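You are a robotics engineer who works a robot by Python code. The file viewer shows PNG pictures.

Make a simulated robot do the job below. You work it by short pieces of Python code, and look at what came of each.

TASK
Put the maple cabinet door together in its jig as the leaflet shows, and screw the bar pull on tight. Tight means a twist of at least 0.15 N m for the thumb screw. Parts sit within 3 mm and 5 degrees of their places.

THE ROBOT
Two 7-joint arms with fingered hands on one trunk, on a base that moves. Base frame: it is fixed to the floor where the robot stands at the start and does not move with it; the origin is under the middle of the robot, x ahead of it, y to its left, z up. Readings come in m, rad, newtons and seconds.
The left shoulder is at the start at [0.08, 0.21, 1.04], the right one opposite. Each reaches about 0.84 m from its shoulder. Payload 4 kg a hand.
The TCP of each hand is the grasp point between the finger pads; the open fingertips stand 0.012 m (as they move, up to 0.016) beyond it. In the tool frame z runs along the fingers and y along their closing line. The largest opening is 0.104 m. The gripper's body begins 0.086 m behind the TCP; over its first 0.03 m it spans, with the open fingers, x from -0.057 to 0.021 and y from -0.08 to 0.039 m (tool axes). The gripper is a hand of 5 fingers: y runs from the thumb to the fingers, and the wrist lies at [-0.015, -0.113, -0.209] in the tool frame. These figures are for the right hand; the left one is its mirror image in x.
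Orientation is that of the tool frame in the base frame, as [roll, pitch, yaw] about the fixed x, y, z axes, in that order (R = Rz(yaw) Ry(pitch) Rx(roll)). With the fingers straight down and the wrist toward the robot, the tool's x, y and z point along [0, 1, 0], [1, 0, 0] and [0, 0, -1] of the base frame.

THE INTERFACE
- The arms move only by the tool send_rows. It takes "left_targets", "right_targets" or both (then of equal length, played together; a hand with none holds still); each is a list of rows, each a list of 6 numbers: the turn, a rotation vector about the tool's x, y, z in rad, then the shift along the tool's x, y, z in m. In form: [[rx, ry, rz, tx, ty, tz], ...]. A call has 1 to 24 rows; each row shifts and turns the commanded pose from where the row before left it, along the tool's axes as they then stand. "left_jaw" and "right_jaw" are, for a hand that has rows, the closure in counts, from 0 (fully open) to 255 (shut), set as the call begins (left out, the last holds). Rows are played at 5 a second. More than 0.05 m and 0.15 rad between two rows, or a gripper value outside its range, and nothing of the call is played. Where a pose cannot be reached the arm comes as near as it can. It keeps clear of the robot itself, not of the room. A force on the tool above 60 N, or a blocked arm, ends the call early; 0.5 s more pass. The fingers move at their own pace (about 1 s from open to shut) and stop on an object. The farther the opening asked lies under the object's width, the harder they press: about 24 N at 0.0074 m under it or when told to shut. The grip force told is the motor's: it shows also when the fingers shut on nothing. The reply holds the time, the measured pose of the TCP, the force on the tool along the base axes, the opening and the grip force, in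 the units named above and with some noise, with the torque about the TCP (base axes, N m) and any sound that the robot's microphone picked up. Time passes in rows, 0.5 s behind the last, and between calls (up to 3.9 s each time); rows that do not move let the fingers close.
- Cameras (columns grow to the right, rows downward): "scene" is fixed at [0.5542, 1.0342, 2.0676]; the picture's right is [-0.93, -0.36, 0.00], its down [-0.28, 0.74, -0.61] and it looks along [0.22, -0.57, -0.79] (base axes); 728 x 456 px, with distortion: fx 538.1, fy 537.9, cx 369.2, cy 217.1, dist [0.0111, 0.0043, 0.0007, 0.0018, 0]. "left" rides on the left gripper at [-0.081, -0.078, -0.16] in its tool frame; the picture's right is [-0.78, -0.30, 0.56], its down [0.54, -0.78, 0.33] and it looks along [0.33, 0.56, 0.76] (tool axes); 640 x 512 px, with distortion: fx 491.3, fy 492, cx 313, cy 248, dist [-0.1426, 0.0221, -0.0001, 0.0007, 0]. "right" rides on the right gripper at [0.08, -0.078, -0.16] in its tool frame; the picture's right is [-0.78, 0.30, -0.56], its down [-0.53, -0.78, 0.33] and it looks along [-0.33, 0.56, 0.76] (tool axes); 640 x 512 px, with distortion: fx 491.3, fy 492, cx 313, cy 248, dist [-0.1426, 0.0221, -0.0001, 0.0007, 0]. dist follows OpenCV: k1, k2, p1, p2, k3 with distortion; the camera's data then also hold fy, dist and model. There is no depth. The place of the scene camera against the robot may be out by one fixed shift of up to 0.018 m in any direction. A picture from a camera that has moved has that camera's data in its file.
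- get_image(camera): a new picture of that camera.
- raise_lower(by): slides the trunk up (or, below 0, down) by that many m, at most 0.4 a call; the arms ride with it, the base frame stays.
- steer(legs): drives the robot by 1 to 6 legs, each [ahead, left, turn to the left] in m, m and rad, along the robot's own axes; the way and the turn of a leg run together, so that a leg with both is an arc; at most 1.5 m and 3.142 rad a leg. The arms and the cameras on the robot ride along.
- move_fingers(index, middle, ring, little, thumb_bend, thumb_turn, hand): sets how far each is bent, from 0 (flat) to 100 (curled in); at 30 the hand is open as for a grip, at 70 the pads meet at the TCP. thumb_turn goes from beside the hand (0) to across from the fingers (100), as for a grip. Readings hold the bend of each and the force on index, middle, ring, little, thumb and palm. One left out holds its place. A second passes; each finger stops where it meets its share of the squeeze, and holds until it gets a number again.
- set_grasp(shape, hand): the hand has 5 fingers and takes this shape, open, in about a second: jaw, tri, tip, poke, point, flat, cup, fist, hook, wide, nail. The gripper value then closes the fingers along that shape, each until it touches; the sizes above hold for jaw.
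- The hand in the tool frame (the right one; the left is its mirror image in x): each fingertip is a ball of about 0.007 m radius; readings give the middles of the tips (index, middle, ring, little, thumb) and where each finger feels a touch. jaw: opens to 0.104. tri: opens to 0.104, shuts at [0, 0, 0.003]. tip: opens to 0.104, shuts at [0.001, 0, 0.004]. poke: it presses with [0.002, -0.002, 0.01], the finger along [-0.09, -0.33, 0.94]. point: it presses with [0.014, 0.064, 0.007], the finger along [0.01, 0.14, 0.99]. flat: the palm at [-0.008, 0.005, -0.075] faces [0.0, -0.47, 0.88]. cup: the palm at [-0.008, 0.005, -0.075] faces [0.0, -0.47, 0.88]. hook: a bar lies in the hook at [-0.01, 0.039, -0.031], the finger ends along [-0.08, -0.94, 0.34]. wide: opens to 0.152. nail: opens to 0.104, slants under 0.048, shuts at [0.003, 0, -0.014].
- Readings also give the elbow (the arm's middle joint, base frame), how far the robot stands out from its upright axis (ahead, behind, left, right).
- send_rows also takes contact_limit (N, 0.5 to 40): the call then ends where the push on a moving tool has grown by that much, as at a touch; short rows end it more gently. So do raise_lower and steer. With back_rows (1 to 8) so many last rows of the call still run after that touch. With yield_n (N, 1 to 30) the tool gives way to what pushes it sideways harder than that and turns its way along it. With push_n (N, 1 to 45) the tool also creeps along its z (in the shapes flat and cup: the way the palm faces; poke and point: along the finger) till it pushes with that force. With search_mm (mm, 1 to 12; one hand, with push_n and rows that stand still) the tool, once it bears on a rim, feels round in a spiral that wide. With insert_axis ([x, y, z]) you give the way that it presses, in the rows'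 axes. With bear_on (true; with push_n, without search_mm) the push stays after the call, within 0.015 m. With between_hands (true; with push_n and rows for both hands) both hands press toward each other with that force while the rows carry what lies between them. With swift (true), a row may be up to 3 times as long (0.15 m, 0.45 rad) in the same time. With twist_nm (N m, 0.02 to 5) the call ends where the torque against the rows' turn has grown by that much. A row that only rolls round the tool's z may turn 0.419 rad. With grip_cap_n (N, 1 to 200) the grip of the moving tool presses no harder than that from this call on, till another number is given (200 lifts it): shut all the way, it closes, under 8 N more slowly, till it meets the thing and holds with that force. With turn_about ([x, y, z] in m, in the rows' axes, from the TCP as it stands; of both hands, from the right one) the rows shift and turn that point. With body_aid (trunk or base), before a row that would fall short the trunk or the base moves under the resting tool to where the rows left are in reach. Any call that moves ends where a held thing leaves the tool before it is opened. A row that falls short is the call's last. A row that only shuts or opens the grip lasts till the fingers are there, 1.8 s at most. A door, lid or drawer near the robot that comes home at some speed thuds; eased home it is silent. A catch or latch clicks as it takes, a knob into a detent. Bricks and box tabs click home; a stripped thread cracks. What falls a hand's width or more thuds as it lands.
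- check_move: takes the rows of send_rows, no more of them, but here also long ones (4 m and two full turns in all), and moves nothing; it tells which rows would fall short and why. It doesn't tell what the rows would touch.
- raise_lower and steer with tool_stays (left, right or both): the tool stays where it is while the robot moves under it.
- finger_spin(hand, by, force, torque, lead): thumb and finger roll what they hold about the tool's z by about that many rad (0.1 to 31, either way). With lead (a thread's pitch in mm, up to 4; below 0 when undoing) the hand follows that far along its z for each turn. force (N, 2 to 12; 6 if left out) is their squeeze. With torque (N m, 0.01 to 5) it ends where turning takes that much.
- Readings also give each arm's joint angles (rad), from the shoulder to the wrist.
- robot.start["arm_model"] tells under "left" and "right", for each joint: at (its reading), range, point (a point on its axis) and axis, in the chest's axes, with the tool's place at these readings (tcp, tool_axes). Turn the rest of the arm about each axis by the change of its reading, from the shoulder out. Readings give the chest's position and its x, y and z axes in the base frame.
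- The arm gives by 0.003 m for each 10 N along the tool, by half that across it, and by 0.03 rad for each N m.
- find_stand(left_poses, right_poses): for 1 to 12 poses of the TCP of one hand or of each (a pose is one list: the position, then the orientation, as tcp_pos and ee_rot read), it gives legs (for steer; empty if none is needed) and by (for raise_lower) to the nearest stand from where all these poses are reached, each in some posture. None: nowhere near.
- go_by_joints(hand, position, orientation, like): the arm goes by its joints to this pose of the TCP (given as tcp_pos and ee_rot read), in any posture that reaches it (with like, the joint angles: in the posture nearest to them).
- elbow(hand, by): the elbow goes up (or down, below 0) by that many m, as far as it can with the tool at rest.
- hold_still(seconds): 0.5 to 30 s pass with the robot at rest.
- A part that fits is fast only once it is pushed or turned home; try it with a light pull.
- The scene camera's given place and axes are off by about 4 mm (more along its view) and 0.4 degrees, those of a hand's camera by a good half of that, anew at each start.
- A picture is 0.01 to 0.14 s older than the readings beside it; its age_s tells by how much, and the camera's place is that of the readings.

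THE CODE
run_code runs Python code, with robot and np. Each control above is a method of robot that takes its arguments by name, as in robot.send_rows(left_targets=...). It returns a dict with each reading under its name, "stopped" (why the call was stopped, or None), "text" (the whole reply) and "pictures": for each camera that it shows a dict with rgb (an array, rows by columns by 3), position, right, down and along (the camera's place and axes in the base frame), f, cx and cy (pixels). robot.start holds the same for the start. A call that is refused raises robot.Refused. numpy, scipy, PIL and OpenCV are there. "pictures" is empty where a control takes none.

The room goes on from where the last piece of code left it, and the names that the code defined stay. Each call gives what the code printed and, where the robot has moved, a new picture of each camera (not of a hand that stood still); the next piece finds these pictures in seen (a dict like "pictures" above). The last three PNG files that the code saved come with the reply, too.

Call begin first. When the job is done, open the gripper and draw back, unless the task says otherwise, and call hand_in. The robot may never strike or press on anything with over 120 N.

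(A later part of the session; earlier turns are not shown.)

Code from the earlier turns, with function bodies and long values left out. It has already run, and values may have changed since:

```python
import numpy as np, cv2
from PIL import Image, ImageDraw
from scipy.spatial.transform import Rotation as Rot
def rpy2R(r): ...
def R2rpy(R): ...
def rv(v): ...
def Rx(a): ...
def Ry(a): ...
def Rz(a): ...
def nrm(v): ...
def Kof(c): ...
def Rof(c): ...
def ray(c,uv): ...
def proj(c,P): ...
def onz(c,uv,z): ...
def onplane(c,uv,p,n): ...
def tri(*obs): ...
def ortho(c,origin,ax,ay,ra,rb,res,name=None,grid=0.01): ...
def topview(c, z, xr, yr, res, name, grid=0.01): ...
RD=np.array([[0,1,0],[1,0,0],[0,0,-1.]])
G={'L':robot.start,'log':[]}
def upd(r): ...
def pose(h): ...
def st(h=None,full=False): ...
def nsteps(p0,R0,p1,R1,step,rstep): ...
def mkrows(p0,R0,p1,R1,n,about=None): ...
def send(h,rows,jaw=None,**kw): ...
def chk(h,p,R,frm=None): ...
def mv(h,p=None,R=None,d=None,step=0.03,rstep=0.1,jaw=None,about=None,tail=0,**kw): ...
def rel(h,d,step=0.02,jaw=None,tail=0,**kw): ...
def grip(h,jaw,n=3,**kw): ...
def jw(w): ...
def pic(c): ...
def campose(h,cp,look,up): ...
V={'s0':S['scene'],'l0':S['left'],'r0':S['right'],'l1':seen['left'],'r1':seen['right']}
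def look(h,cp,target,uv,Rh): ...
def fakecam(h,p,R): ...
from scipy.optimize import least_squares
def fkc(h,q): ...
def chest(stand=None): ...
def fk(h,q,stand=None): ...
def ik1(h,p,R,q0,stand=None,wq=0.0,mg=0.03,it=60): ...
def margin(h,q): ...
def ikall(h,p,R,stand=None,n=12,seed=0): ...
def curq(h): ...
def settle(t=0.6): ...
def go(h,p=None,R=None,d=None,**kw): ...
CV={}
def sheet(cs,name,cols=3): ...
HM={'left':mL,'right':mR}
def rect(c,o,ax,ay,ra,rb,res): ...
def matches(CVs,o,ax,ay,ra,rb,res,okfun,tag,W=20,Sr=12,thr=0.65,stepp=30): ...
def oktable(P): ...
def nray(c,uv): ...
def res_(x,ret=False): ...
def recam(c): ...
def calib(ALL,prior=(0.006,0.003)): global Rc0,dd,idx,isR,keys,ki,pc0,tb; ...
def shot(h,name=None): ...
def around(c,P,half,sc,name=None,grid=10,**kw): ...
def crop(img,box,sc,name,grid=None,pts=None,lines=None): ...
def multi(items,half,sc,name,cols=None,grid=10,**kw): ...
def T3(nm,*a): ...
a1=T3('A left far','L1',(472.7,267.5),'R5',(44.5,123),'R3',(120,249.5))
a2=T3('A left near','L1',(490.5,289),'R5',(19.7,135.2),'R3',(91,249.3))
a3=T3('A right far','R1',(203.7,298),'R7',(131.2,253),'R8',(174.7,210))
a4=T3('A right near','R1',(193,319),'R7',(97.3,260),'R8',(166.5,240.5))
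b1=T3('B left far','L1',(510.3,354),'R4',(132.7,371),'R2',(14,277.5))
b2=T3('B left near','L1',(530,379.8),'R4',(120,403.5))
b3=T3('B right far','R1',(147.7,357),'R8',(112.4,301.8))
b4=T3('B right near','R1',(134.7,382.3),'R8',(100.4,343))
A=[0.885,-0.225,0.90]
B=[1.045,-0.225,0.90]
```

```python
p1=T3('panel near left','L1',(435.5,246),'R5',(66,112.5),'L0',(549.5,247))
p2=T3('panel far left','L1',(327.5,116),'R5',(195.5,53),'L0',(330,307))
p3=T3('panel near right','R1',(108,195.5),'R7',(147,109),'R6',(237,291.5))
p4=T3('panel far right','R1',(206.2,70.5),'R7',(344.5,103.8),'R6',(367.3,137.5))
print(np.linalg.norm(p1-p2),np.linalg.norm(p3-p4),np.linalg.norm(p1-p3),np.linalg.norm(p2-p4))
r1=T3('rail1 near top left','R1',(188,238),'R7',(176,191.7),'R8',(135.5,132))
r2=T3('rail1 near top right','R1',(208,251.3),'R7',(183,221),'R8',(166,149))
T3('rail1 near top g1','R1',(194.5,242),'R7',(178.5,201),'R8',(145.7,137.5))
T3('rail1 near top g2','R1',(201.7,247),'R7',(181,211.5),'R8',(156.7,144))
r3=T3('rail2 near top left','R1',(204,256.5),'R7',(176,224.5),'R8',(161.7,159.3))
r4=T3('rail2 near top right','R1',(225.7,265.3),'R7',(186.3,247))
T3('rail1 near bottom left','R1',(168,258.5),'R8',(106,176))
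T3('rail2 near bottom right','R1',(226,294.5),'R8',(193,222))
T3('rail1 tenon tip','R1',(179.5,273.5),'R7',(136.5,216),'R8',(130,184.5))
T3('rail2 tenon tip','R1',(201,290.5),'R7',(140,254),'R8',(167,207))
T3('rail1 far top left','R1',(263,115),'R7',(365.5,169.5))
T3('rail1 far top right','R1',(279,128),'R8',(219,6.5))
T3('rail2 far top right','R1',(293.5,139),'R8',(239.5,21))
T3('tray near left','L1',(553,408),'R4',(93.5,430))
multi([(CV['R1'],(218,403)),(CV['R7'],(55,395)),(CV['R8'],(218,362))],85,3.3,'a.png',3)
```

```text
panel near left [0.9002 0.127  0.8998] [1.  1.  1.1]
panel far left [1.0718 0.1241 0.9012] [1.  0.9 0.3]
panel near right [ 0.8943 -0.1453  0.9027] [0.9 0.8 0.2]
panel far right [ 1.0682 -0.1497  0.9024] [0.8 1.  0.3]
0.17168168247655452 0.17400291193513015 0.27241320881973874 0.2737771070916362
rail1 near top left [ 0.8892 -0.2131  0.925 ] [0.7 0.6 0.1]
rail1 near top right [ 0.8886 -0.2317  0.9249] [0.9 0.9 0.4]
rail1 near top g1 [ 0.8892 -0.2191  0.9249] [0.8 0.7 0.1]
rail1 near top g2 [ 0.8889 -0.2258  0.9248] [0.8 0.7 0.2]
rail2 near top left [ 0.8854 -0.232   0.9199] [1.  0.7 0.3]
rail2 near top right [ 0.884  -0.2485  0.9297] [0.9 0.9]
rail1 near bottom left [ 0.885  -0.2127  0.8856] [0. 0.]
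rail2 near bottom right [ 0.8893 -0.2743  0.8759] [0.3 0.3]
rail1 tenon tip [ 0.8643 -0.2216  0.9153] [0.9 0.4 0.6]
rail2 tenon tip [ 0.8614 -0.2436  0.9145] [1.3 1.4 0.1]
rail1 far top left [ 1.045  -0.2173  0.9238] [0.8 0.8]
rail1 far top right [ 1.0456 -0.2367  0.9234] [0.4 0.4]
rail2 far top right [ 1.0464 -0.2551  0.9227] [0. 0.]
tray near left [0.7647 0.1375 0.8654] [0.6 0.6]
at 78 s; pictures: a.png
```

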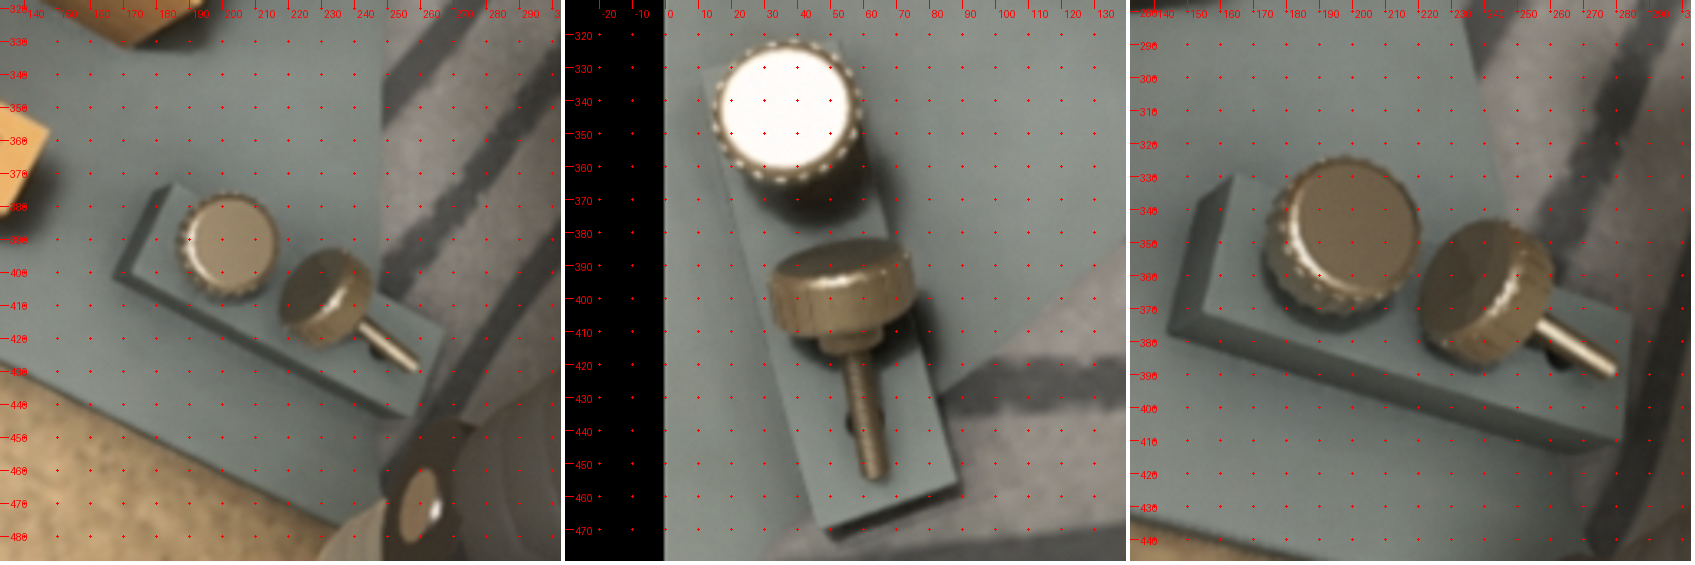

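```python
lib6=r'''
from scipy.ndimage import map_coordinates
def boxedges(lo,hi):
    """edges (a,b,[face normals])"""
    E=[];lo=np.array(lo,float);hi=np.array(hi,float);I=np.eye(3)
    for k in range(3):
        i,j=[m for m in range(3) if m!=k]
        for si in(0,1):
            for sj in(0,1):
                a=lo.copy();a[i]=(lo,hi)[si][i];a[j]=(lo,hi)[sj][j];b=a.copy();b[k]=hi[k]
                E.append((a,b,[I[i]*(2*si-1),I[j]*(2*sj-1)]))
    return E
def rectedges(pts,n): return [(np.array(pts[i],float),np.array(pts[(i+1)%4],float),[np.array(n,float)]) for i in range(4)]
def hitbox(o,P,p,R,lo,hi,eps=0.0008):
    a=(o-p)@R; B=(P-p)@R; D=B-a; lo=np.array(lo)+eps; hi=np.array(hi)-eps
    with np.errstate(divide='ignore',invalid='ignore'):
        t0=(lo-a)/D;t1=(hi-a)/D
    tn=np.minimum(t0,t1).max(1);tf=np.maximum(t0,t1).min(1)
    return (tn<tf)&(tn<1)&(tf>0)
def pj(c,P):
    Q=(P-c['position'])@Rof(c); x=Q[:,0]/Q[:,2];y=Q[:,1]/Q[:,2];r2=x*x+y*y
    k1,k2,p1,p2,k3=c['dist'];f=1+k1*r2+k2*r2*r2
    uv=np.c_[(x*f+2*p1*x*y+p2*(r2+2*x*x))*c['f']+c['cx'],(y*f+p1*(r2+2*y*y)+2*p2*x*y)*c.get('fy',c['f'])+c['cy']]
    uv[(Q[:,2]<0.02)|(r2>1.6)]=-1000
    return uv
def samples(M,c,p,R,occ=(),ds=0.004,mask=True):
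    out=[]
    for ei,(a,b,ns) in enumerate(M['E']):
        n=max(2,int(np.linalg.norm(b-a)/ds)); s=(np.arange(n)+.5)/n
        P=p+(a+s[:,None]*(b-a))@R.T; Vv=c['position']-P; Vv/=np.linalg.norm(Vv,axis=1)[:,None]
        dots=np.array([Vv@(R@m) for m in ns]); ok=(dots>0.03).any(0)
        for lo,hi in M.get('B',[]): ok&=~hitbox(c['position'],P,p,R,lo,hi)
        for (Mo,po,Ro) in occ:
            for lo,hi in Mo['B']: ok&=~hitbox(c['position'],P,po,Ro,lo,hi,eps=-0.0005 if Mo.get('grow') else 0.0008)
        uv=pj(c,P); H,W=c['rgb'].shape[:2]
        ok&=(uv[:,0]>4)&(uv[:,0]<W-5)&(uv[:,1]>4)&(uv[:,1]<H-5)
        m=c.get('mask',HM.get(c.get('h'))) if mask else None
        if m is not None: ok[ok]&=m[uv[ok,1].astype(int),uv[ok,0].astype(int)]==0
        out+=[(ei,t) for t in s[ok]]
    return out
def spts(M,S,p,R,dt=0):
    A=np.array([M['E'][e][0] for e,_ in S]);B=np.array([M['E'][e][1] for e,_ in S]);t=np.array([t for _,t in S])[:,None]
    return p+(A+t*(B-A)+dt*(B-A)/np.linalg.norm(B-A,axis=1)[:,None])@R.T
def fit(Mf,cams,p,R,dims=(),dof=(1,1,1,1,1,1),occ=(),rad=(8,5,3,2.5),sp=0.01,sr=0.1,sd=0.003,thr=2.5,verbose=True,ds=0.004):
    """Mf(*dims)->model; dof: tx,ty,tz,rx,ry,rz in the object's axes"""
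    p=np.array(p,float);dims=np.array(dims,float);dof=np.array(dof,bool);x=np.zeros(dof.sum()+len(dims));nd=dof.sum()
    sig=np.r_[np.r_[np.ones(3)*sp,np.ones(3)*sr][dof],np.ones(len(dims))*sd]
    def un(x):
        z=np.zeros(6);z[dof]=x[:nd]; return p+R@z[:3],R@rv(z[3:]),dims+x[nd:]
    ims=[cv2.GaussianBlur(c['rgb'].astype(np.float32),(0,0),0.7) for c in cams]
    for r in rad:
        pp,RR,dm=un(x);M=Mf(*dm);obs=[]
        for c,im in zip(cams,ims):
            S=samples(M,c,pp,RR,occ,ds)
            if not S: continue
            uv=pj(c,spts(M,S,pp,RR));tg=pj(c,spts(M,S,pp,RR,0.001))-uv;tg/=np.linalg.norm(tg,axis=1)[:,None]+1e-9;n=np.c_[-tg[:,1],tg[:,0]]
            ts=np.arange(-r-.5,r+.51,0.25);pr=0
            for o in(-1.5,0,1.5):
                XY=uv[:,None,:]+ts[None,:,None]*n[:,None,:]+o*tg[:,None,:]
                pr=pr+np.stack([map_coordinates(im[:,:,k],[XY[...,1],XY[...,0]],order=1,mode='nearest') for k in range(3)],-1)/3
            g=np.linalg.norm(pr[:,4:]-pr[:,:-4],axis=2);tt=ts[2:-2]
            pk=np.zeros_like(g,bool);pk[:,1:-1]=(g[:,1:-1]>=g[:,2:])&(g[:,1:-1]>=g[:,:-2])
            sc=np.sqrt(g)*pk*np.exp(-0.5*(tt/(0.8*r))**2);j=sc.argmax(1);gm=g[np.arange(len(g)),j];ok=(gm>thr)&(sc.max(1)>0)
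            if ok.any(): obs.append((c,[s for s,k in zip(S,ok) if k],(uv+tt[j][:,None]*n)[ok],n[ok],np.minimum(gm[ok]/12,1)))
        def f(x,raw=False):
            pp,RR,dm=un(x);M=Mf(*dm);e=[((pj(c,spts(M,S,pp,RR))-t)*n).sum(1)*(1 if raw else w) for c,S,t,n,w in obs]
            return e if raw else np.r_[np.concatenate(e),x/sig]
        x=least_squares(f,x,loss='cauchy',f_scale=max(0.7,r/4),x_scale=sig).x
    pp,RR,dm=un(x)
    if verbose: print('fit p',pp,'dp',((pp-p)*1000).round(1),'drot(obj,deg)',np.degrees(Rot.from_matrix(R.T@RR).as_rotvec()).round(2),'dims',dm,'res',[(len(e),round(float(np.median(np.abs(e))),2)) for e in f(x,True)])
    return pp,RR,dm
def overlay(c,objs,name=None,box=None,sc=2,occ=(),grid=None):
    box=box or (0,0,c['rgb'].shape[1],c['rgb'].shape[0]); box=[int(b) for b in box]
    im=crop(c,box,sc,None,grid=grid);d=ImageDraw.Draw(im)
    for i,(M,p,R) in enumerate(objs):
        S=samples(M,c,p,R,list(occ)+[o for j,o in enumerate(objs) if j!=i],0.002,mask=False)
        if not S: continue
        for u,v in pj(c,spts(M,S,p,R)):
            X,Y=(u-box[0]+.5)*sc,(v-box[1]+.5)*sc; d.rectangle([X-.5,Y-.5,X+.5,Y+.5],fill=[(0,255,0),(255,0,255),(0,255,255),(255,0,0)][i%4])
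    if name: im.save(name)
    return im
def tile(ims,name,cols=2):
    w=max(i.size[0] for i in ims);h=max(i.size[1] for i in ims);out=Image.new('RGB',(w*cols,h*((len(ims)+cols-1)//cols)))
    for i,im in enumerate(ims): out.paste(im,((i%cols)*w,(i//cols)*h))
    out.save(name)
# object axes: x thickness, y length, z toward the groove; origin: middle of the grooved edge
def Stile(L=0.36,T=0.019,W=0.052,g=0.0065,e=0.008):
    lo,hi=[-T/2,-L/2,-W],[T/2,L/2,0]
    return {'E':boxedges(lo,hi)+rectedges([[-g/2,-L/2+e,0],[g/2,-L/2+e,0],[g/2,L/2-e,0],[-g/2,L/2-e,0]],[0,0,1]),'B':[(lo,hi)]}
def Rail(L=0.158,T=0.019,W=0.052,tl=0.024,s1=0.008,s2=0.008,g=0.0065,t=0.006):
    lo,hi=[-T/2,-L/2,-W],[T/2,L/2,0]; E=boxedges(lo,hi)+[(np.array([s*g/2,-L/2,0]),np.array([s*g/2,L/2,0]),[np.array([0,0,1.])]) for s in(-1,1)];B=[(lo,hi)]
    for s in(-1,1):
        l=[-t/2,min(s*L/2,s*(L/2+tl)),-W+s2];h=[t/2,max(s*L/2,s*(L/2+tl)),-s1];B.append((l,h))
        E+=[e for e in boxedges(l,h) if not(abs(abs(e[0][1])-L/2)<1e-9 and abs(abs(e[1][1])-L/2)<1e-9)]
    return {'E':E,'B':B}
def Panel(L=0.274,H=0.174,T=0.006):
    lo,hi=[-T/2,-L/2,-H/2],[T/2,L/2,H/2]; return {'E':boxedges(lo,hi),'B':[(lo,hi)]}
def Jig(sl=0.364,sw=0.023,bl=0.40,bw=0.06,bh=0.024,L=0.42,W=0.13,H=0.022):
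    b1=([-bw/2,-bl/2,-bh],[bw/2,bl/2,0]);b2=([-W/2,-L/2,-bh-H],[W/2,L/2,-bh])
    return {'E':boxedges(*b1)+boxedges(*b2)+rectedges([[-sw/2,-sl/2,0],[sw/2,-sl/2,0],[sw/2,sl/2,0],[-sw/2,sl/2,0]],[0,0,1]),'B':[b1,b2]}
'''
open('lib6.py','w').write(lib6); exec(lib6)
cams=[CV[k] for k in CV]
pA=np.array([0.8472,-0.0647,0.923]);RA=Rz(-1.24);pB=np.array([0.7888,-0.0483,0.923]);RB=Rz(-0.95)
pA,RA,dm=fit(Stile,cams,pA,RA,(0.36,0.019,0.052,0.0065,0.008),dof=(1,1,1,0,0,1),occ=[(Stile(),pB,RB)],rad=(4,3,2))
pB,RB,dm=fit(Stile,cams,pB,RB,(0.36,0.019,0.052,0.0065,0.008),dof=(1,1,1,0,0,1),occ=[(Stile(),pA,RA)],rad=(4,3,2))
pJ=np.array([0.8855,0.514,0.9058]);RJ=Rz(-5.7)
pJ,RJ,dJ=fit(Jig,cams,pJ,RJ,(0.364,0.023,0.40,0.06,0.024,0.42,0.13,0.022),dof=(1,1,1,0,0,1),rad=(6,4,3,2))
print(np.degrees(R2rpy(RA)),np.degrees(R2rpy(RB)),np.degrees(R2rpy(RJ)))
tile([overlay(CV[k],[(Stile(),pA,RA),(Stile(),pB,RB),(Jig(*dJ),pJ,RJ)],sc=1.4) for k in ('L1','R5','L5','L6')],'a.png')
```

```text
fit p [ 0.8471 -0.065   0.9225] dp [-0.1 -0.3 -0.5] drot(obj,deg) [0.   0.   0.03] dims [0.3594 0.0192 0.052  0.0064 0.0079] res [(48, 1.5), (338, 0.4), (168, 0.27), (107, 0.42), (23, 0.72), (198, 0.08), (217, 0.52), (163, 0.54), (291, 0.5), (254, 0.24), (243, 0.13), (23, 0.54)]
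fit p [ 0.7874 -0.0476  0.9233] dp [-1.4  0.7  0.3] drot(obj,deg) [ 0.    0.   -0.47] dims [0.3584 0.0192 0.0516 0.0064 0.0076] res [(240, 0.37), (117, 0.29), (38, 0.4), (172, 0.25), (119, 0.49), (139, 0.68), (202, 0.41), (245, 0.26), (19, 1.67), (30, 0.63)]
fit p [0.8849 0.5143 0.9057] dp [-0.6  0.3 -0.1] drot(obj,deg) [0.   0.   0.39] dims [0.3635 0.0226 0.3975 0.0596 0.0249 0.4181 0.1286 0.0219] res [(172, 0.66), (433, 0.68), (339, 0.29), (390, 0.57), (437, 0.48), (47, 0.58), (223, 0.36)]
[ 0.      0.     -1.2149] [ 0.      0.     -1.4234] [ 0.      0.     -5.3078]
at 78 s; pictures: a.png
```

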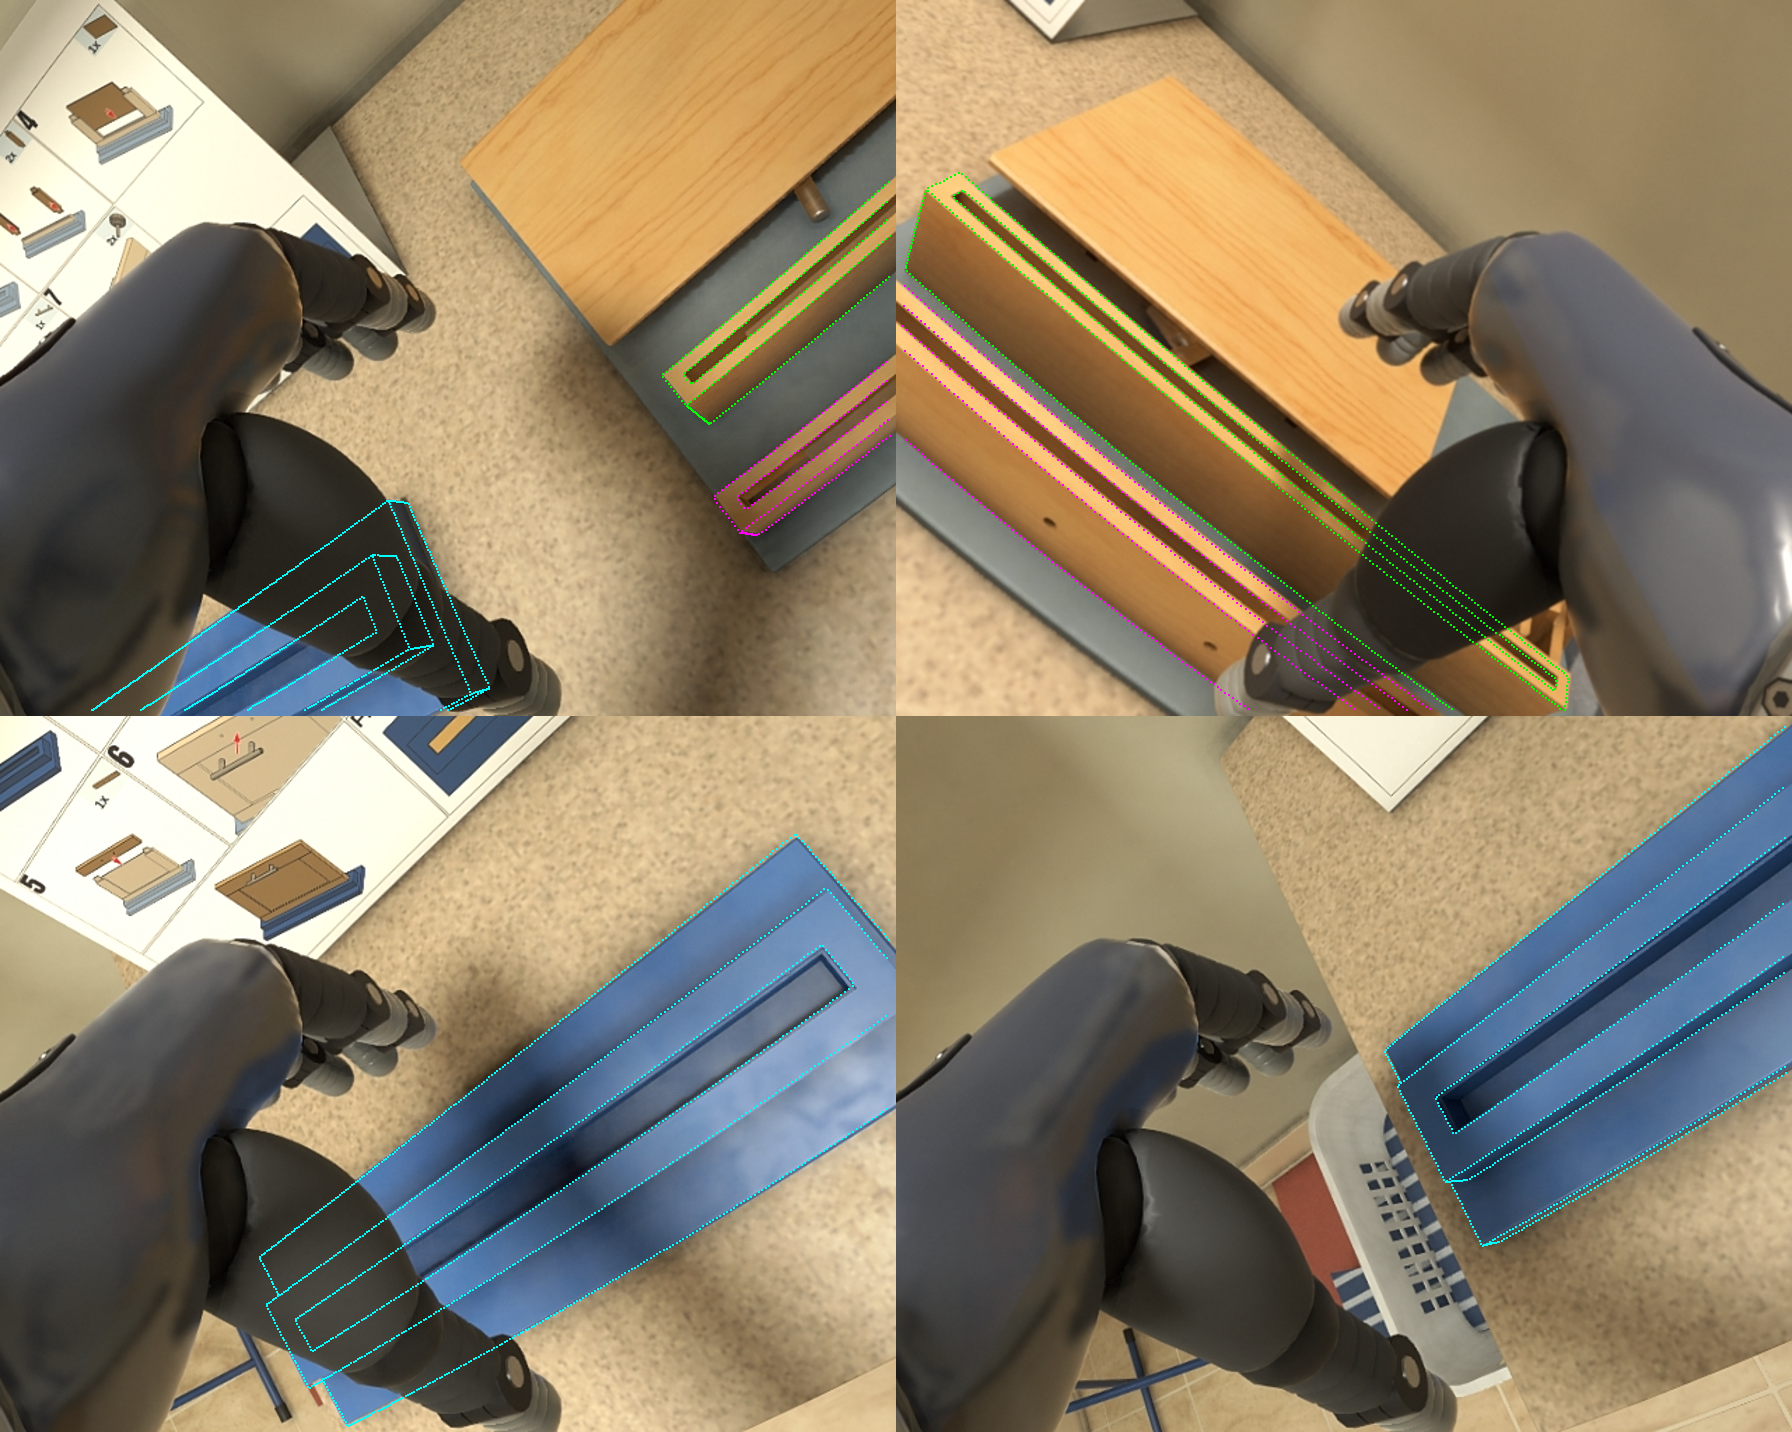

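```python
occ=[(Stile(),pA,RA),(Stile(),pB,RB)]
# rail: x thickness, y length, z groove
p1=np.array([0.967,-0.2247,0.923]);R1=Rz(88.4)
p2=np.array([0.966,-0.2430,0.9235]);R2=Rz(88.4)@Ry(26)
print(R2)
rc=[CV[k] for k in ('R1','R6','R7','R8')]
d0=(0.158,0.019,0.052,0.024,0.008,0.008)
p1,R1,dR=fit(Rail,rc,p1,R1,d0,dof=(1,1,1,0,1,1),occ=occ+[(Rail(),p2,R2)],rad=(4,3,2),sd=0.002)
p2,R2,dR2=fit(Rail,rc,p2,R2,dR,dof=(1,1,1,0,1,1),occ=occ+[(Rail(*dR),p1,R1)],rad=(5,4,3,2),sd=0.002)
print(R1,R2)
pP=np.array([0.9836,-0.011,0.8985]);RP=Rz(-1.0)@Ry(90)
pP,RP,dP=fit(Panel,cams,pP,RP,(0.274,0.174,0.006),dof=(1,1,1,1,1,1),occ=occ,rad=(5,3,2),sd=0.002); print(RP)
tile([overlay(CV[k],[(Rail(*dR),p1,R1),(Rail(*dR2),p2,R2),(Panel(*dP),pP,RP)],sc=2.6,box=(60,20,400,340),occ=occ) for k in ('R1','R7')],'a.png')
go('right',d=[0,0.05,0.12])
go('left',[0.72,0.30,1.15],RD)
```

```text
[[ 0.0251 -0.9996  0.0122]
 [ 0.8984  0.0279  0.4382]
 [-0.4384  0.      0.8988]]
fit p [ 0.9661 -0.2248  0.9247] dp [-0.9 -0.1  1.7] drot(obj,deg) [-0.    0.87 -0.16] dims [0.1546 0.0187 0.0512 0.0245 0.0104 0.008 ] res [(272, 0.04), (136, 0.25), (182, 0.24), (231, 0.23)]
fit p [ 0.9624 -0.2431  0.9235] dp [-3.6 -0.1 -0. ] drot(obj,deg) [ 0.    1.91 -0.28] dims [0.1554 0.0182 0.0518 0.0223 0.01   0.009 ] res [(275, 0.24), (33, 0.25), (174, 0.24), (265, 0.25)]
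[[ 0.0307 -0.9995  0.0004]
 [ 0.9994  0.0307  0.0152]
 [-0.0152 -0.      0.9999]] [[ 0.0295 -0.9995  0.0131]
 [ 0.8832  0.0323  0.4679]
 [-0.468  -0.0022  0.8837]]
fit p [ 0.9841 -0.011   0.9007] dp [0.5 0.  2.2] drot(obj,deg) [ 0.34 -0.37 -0.48] dims [0.2741 0.1728 0.0002] res [(308, 0.69), (219, 0.42), (175, 0.35), (146, 0.44), (135, 0.3), (141, 0.34), (140, 0.7), (207, 0.39), (201, 0.46), (188, 0.18), (157, 0.32), (44, 0.24)]
[[ 0.0062  0.0235  0.9997]
 [-0.0085  0.9997 -0.0234]
 [-0.9999 -0.0084  0.0064]]
at 83 s; pictures: scene, right, left, a.png
```

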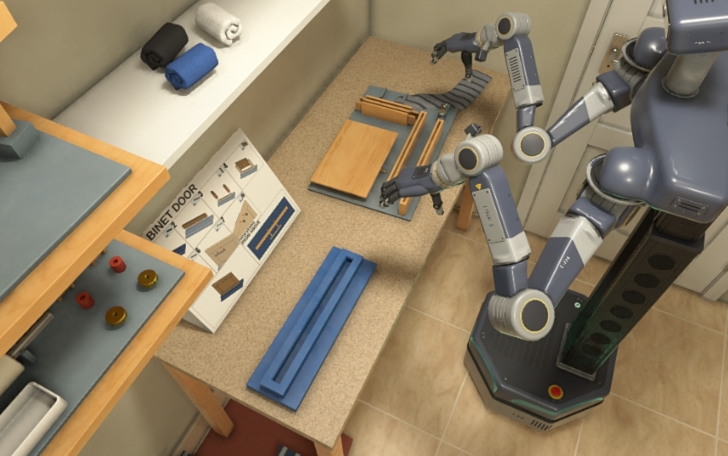

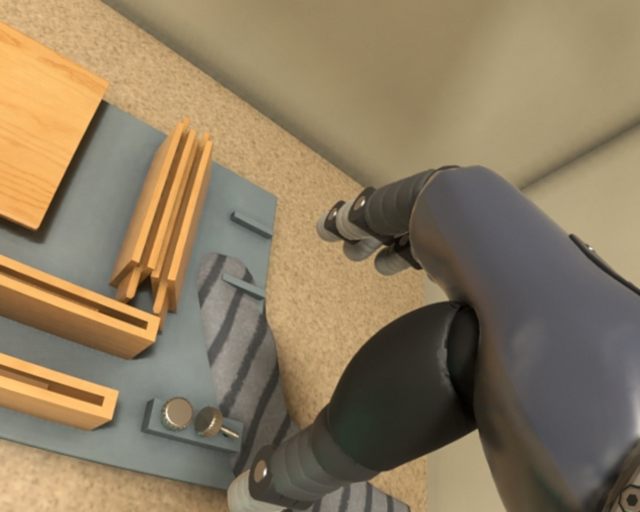

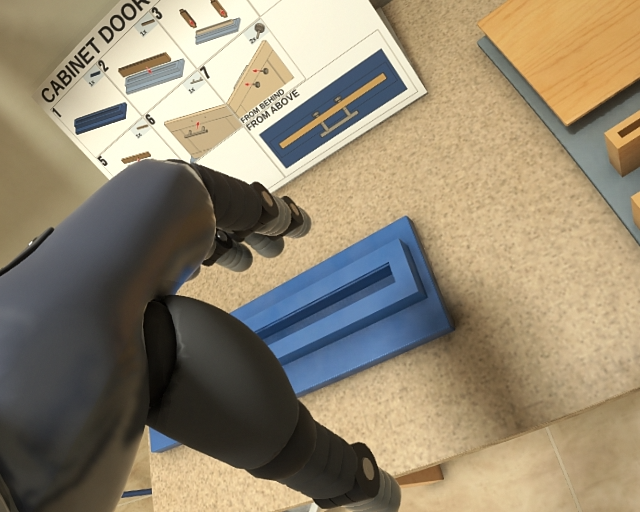

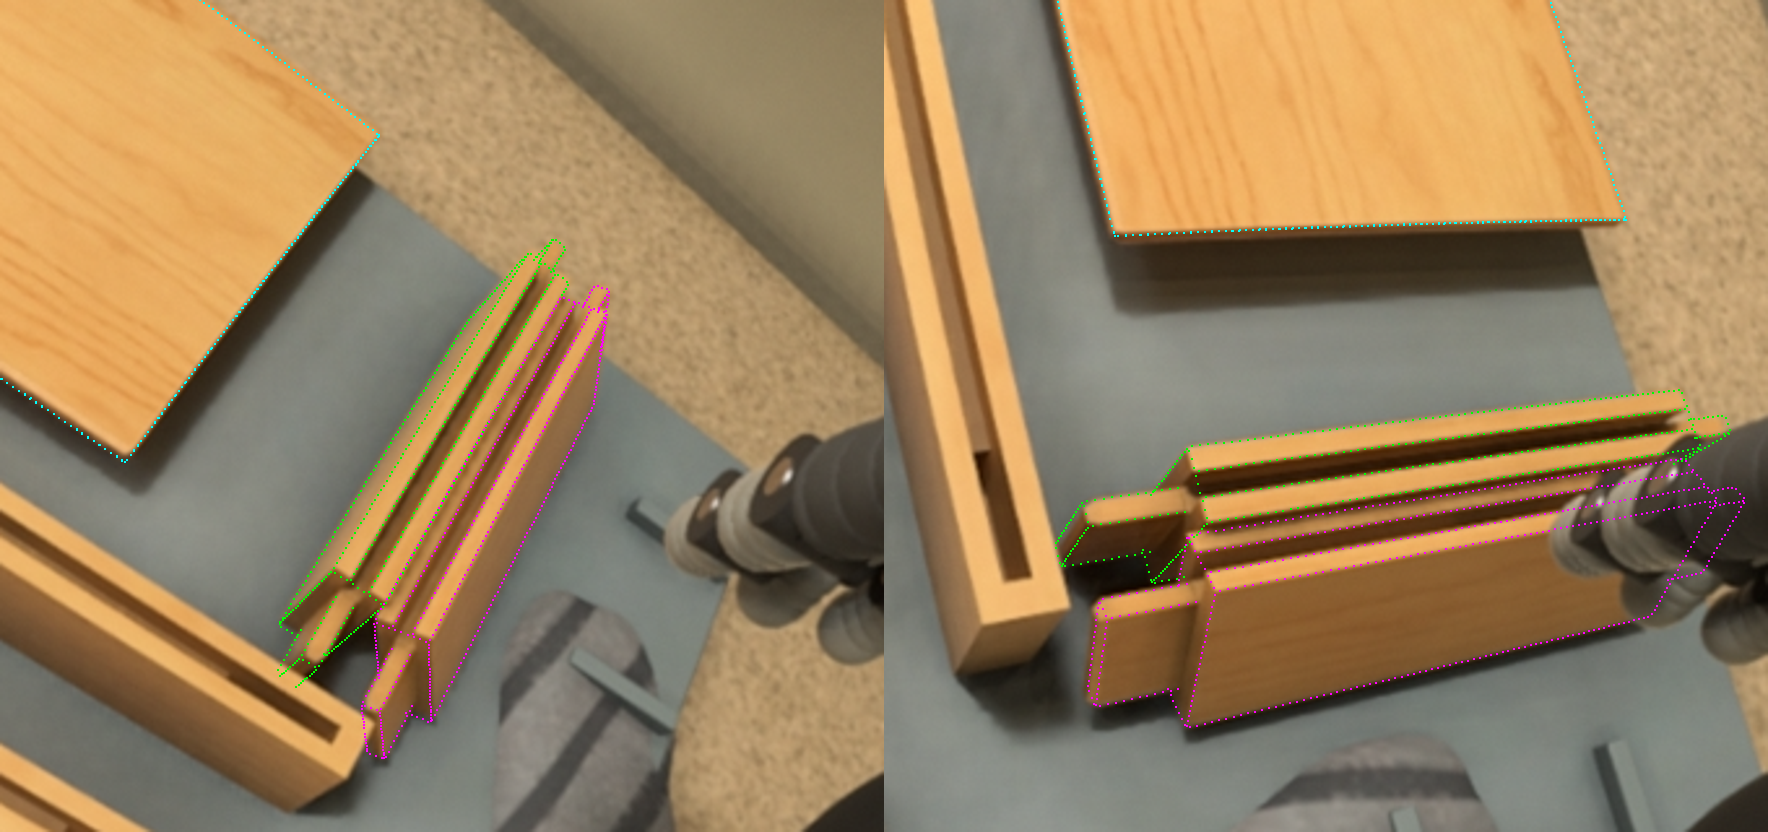

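```python
dR=(0.156,0.019,0.052,0.024,0.010,0.008)
go('left',[0.80,0.30,1.15],Rz(-25)@RD)
pl,Rl=pose('left')
cp=pl+Rl@np.array([-0.33,-0.02,-0.07]); print(cp)
for yaw,tilt in [(60,-45),(70,-45),(50,-45)]:
    p,R=look('right',cp,pl+Rl@np.array([0,-0.02,-0.07]),(170,230),Rz(yaw)@Ry(tilt)@RD); print(p,R[:,2],R[:,1],chk('right',p,R))
```

```text
[0.6407 0.0097 1.2161]
[0.7808 0.1477 1.2058] [ 0.3053  0.8255 -0.4747] [0.1644 0.4453 0.8802] every row is in reach
right fingertips at the last pose, as now bent (base frame): [[0.785, 0.18, 1.254], [0.802, 0.175, 1.254], [0.816, 0.166, 1.256], [0.824, 0.144, 1.263], [0.771, 0.125, 1.151]]
[0.781  0.1476 1.2075] [ 0.3163  0.8203 -0.4765] [0.1441 0.4549 0.8788] every row is in reach
right fingertips at the last pose, as now bent (base frame): [[0.784, 0.18, 1.255], [0.801, 0.176, 1.256], [0.815, 0.167, 1.259], [0.823, 0.145, 1.266], [0.773, 0.124, 1.153]]
[0.7805 0.1478 1.204 ] [ 0.2942  0.8307 -0.4726] [0.185  0.4356 0.8809] every row is in reach
right fingertips at the last pose, as now bent (base frame): [[0.786, 0.18, 1.252], [0.802, 0.175, 1.252], [0.817, 0.166, 1.254], [0.825, 0.144, 1.26], [0.77, 0.126, 1.149]]
at 85 s; pictures: scene, left
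```

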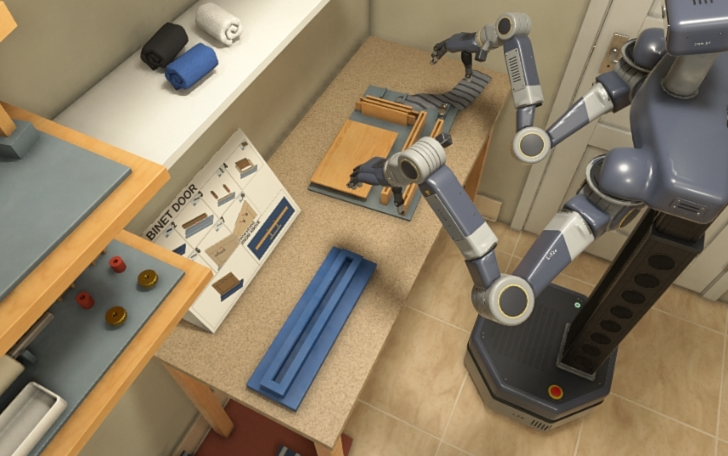

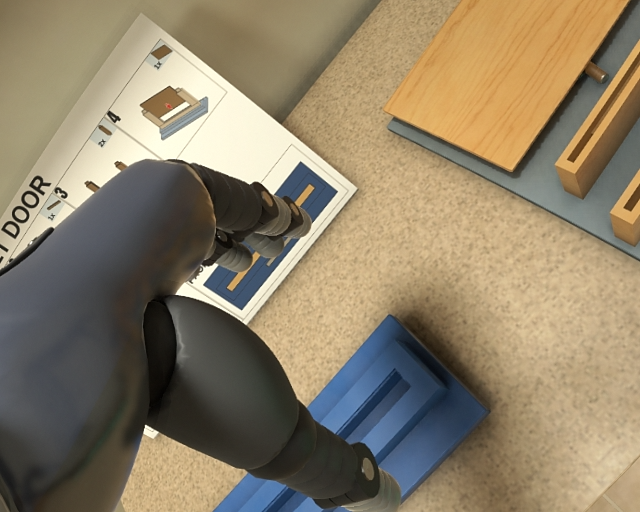

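```python
cp=pl+Rl@np.array([-0.37,-0.02,-0.07])
p,R=look('right',cp,pl+Rl@np.array([0,-0.02,-0.07]),(170,230),Rz(60)@Ry(-45)@RD)
go('right',p,R)
def handview(h='left',o='right',res=0.0004):
    c=shot(o); p,R=pose(h)
    ortho(c,p,R[:,1],-R[:,2],(-0.13,0.09),(-0.03,0.17),res,'_t.png',grid=0.01); return Image.open('_t.png').copy()
ims=[]
for w in (0.05,0.019,0.0):
    grip('left',jw(w),5); settle(); L=G['L']; print(w,jw(w),L['left_opening'],L['left_fingertips'],L['left_bend'],L['left_grasp_force']); ims.append(handview())
for shp in ('tip','tri','nail'):
    upd(robot.set_grasp(shape=shp,hand='left')); grip('left',jw(0.02),5); settle(); L=G['L']; print(shp,L['left_opening'],L['left_fingertips'],L['left_bend']); ims.append(handview())
upd(robot.set_grasp(shape='jaw',hand='left'))
tile(ims,'a.png',3)
```

```text
0.05 132 0.0508 [[-0.0064, 0.0327, 0.0039], [0.0101, 0.0317, 0.004], [0.027, 0.0331, -0.0003], [0.0431, 0.0348, -0.0116], [0.0007, -0.0334, 0.0023]] [50.0, 50.0, 51.0, 50.0, 50.0, 100.0] 0.1
0.019 208 0.0192 [[-0.0055, 0.0163, 0.0042], [0.011, 0.0164, 0.0038], [0.0274, 0.0174, -0.0001], [0.0424, 0.0196, -0.0117], [-0.0003, -0.0178, 0.0028]] [63.0, 63.0, 62.0, 62.0, 62.0, 100.0] 0.0
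0.0 255 0.0 [[-0.0071, 0.0029, 0.0037], [0.0099, 0.0024, 0.0024], [0.0269, 0.0027, 0.0007], [0.0414, 0.0062, -0.0119], [0.0017, -0.0015, 0.0011]] [70.0, 71.0, 71.0, 71.0, 74.0, 100.0] 24.0
tip 0.0202 [[0.0004, 0.018, 0.0039], [0.0086, -0.0042, -0.0478], [0.0251, -0.0067, -0.0557], [0.036, -0.0077, -0.0612], [0.0005, -0.0173, 0.0027]] [62.0, 93.0, 95.0, 96.0, 63.0, 100.0]
tri 0.0188 [[-0.0087, 0.0169, 0.0041], [0.0088, 0.0175, 0.0044], [0.0249, -0.0075, -0.0551], [0.0372, -0.0083, -0.0613], [0.0002, -0.0181, 0.0029]] [62.0, 62.0, 95.0, 96.0, 63.0, 100.0]
nail 0.0207 [[-0.0041, 0.0172, -0.0141], [0.0089, -0.003, -0.0469], [0.0249, -0.0075, -0.0551], [0.0373, -0.0072, -0.0624], [-0.0018, -0.018, -0.0142]] [72.0, 93.0, 95.0, 96.0, 50.0, 100.0]
at 111 s; pictures: scene, right, left, _t.png, a.png
```

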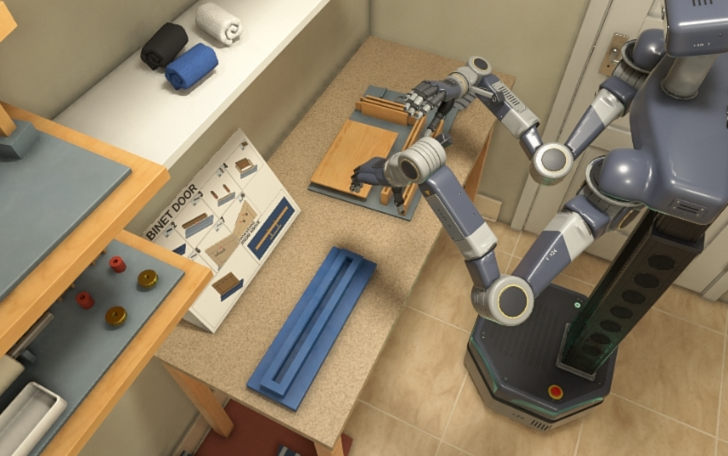

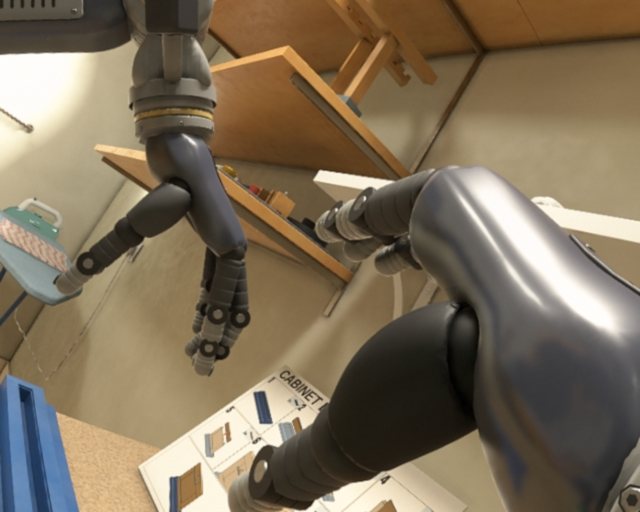

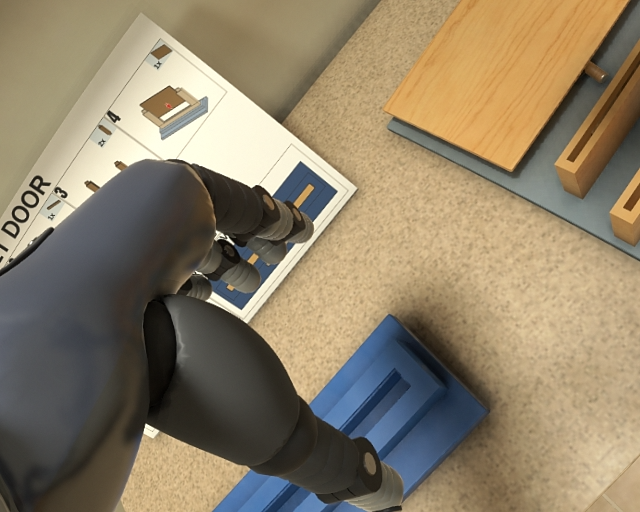

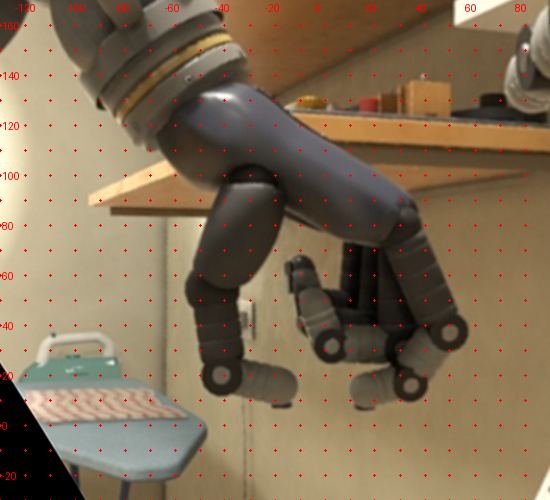

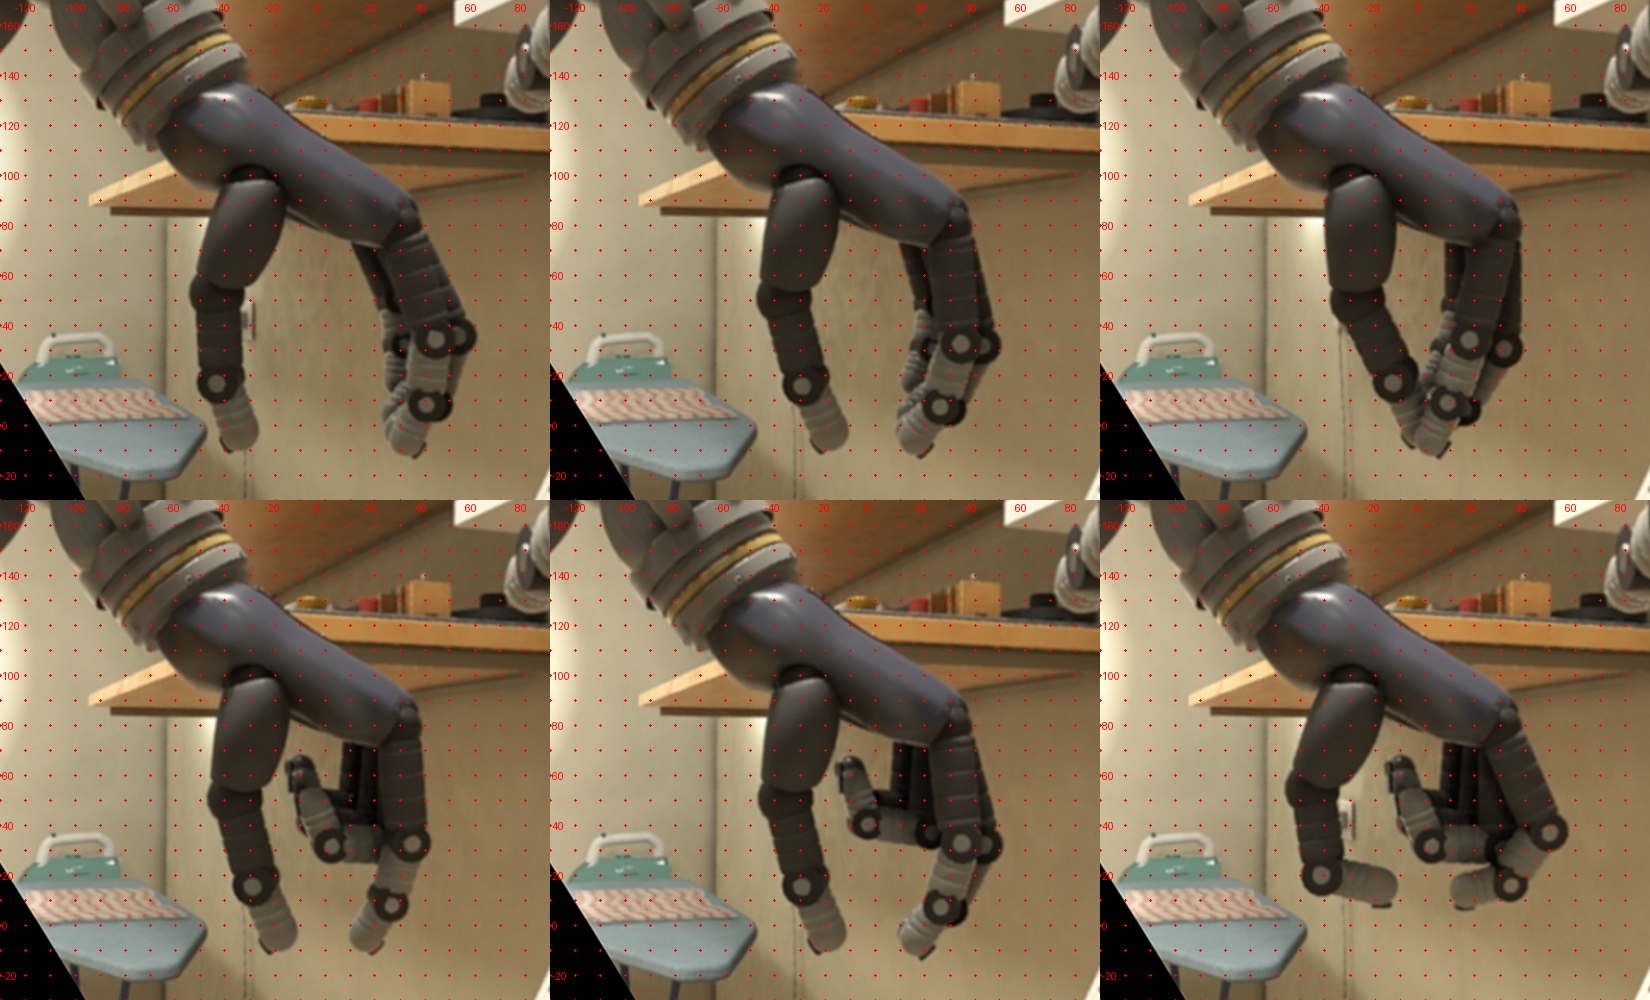

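```python
def goP(h,p,R,n=2,tol=0.0005,**kw):
    r=go(h,p,R,**kw)
    for i in range(n):
        pe,Re=pose(h)
        if r['stopped'] or (np.linalg.norm(pe-p)<tol and np.linalg.norm(Rot.from_matrix(Re.T@R).as_rotvec())<0.003): break
        kw.pop('jaw',None); r=go(h,p,R,**kw)
    pe,Re=pose(h); print(' goP err mm',((pe-p)*1000).round(1),'deg',np.degrees(Rot.from_matrix(Re@R.T).as_rotvec()).round(2))
    return r
go('right',[0.70,-0.30,1.20],Rz(30)@Ry(-20)@RD)
p,R=look('right',[0.66,-0.42,1.13],[0.85,-0.06,0.93],(170,230),Rz(45)@Ry(-20)@RD); print(p,chk('right',p,R)[:100])
go('right',p,R)
Rg=RA@RD
pg=pA+RA@np.array([0,-0.003,-0.0145])
print(chk('left',pg+[0,0,0.06],Rg))
go('left',[0.82,0.0,1.08],Rg,jaw=jw(0.036))
goP('left',pg+[0,0,0.045],Rg); st(full=True)
c1=shot('left');c2=shot('right')
tile([overlay(c,[(Stile(),pA,RA),(Stile(),pB,RB)],sc=1.4) for c in (c1,c2)],'a.png')
```

```text
[ 0.7908 -0.3123  1.0298] every row is in reach
right fingertips at the last pose, as now bent (base frame): [[0.812, -0.27, 1
every row is in reach
left fingertips at the last pose, as now bent (base frame): [[0.901, -0.073, 0.962], [0.907, -0.056, 0.962], [0.907, -0.04, 0.966], [0.905, -0.024, 0.985], [0.788, -0.065, 0.964]]
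 goP err mm [-2.2 -2.2 -0.1] deg [ 0.17  0.09 -0.15]
left p [ 0.8449 -0.0702  0.9529] z [-0.002  0.003 -1.   ] y [ 1.    -0.024 -0.002] F [-0.1, -0.7, 0.6] T [0.0, 0.01, -0.03] open 0.0377 g 0.0 ff [0.1, 0.0, 0.0, 0.0, 0.1, 0.0]
   q [0.031, 1.255, -1.381, 1.157, 0.609, -1.349, 1.194] elbow [0.6275, 0.2302, 1.1442] bend [57.0, 56.0, 57.0, 56.0, 55.0, 100.0] 
   tips [[-0.006, 0.0246, 0.0039], [0.0113, 0.0252, 0.0039], [0.0274, 0.0247, 0.0001], [0.0434, 0.0284, -0.0128], [-0.0004, -0.0255, 0.003]] 
right p [ 0.7896 -0.3138  1.0304] z [ 0.145  0.588 -0.795] y [0.465 0.669 0.58 ] F [-0.3, 0.2, -0.2] T [-0.01, 0.0, -0.01] open 0.1037 g 0.1 ff [0.0, 0.1, 0.0, 0.0, 0.1, 0.1]
   q [0.67, 0.939, -0.169, 0.852, 1.457, -1.808, -1.234] elbow [0.4796, -0.3532, 1.0521] bend [30.0, 30.0, 30.0, 30.0, 30.0, 97.0] 
   tips [[0.0057, 0.0578, 0.0035], [-0.0114, 0.059, 0.0043], [-0.0276, 0.0591, 0.0003], [-0.0433, 0.057, -0.0191], [0.0002, -0.059, 0.0021]] 
base [0.2478, 0.0223, -0.075] chest [0.2511, 0.0196, 1.2438] t 126.4
at 126 s; pictures: scene, right, left, a.png
```

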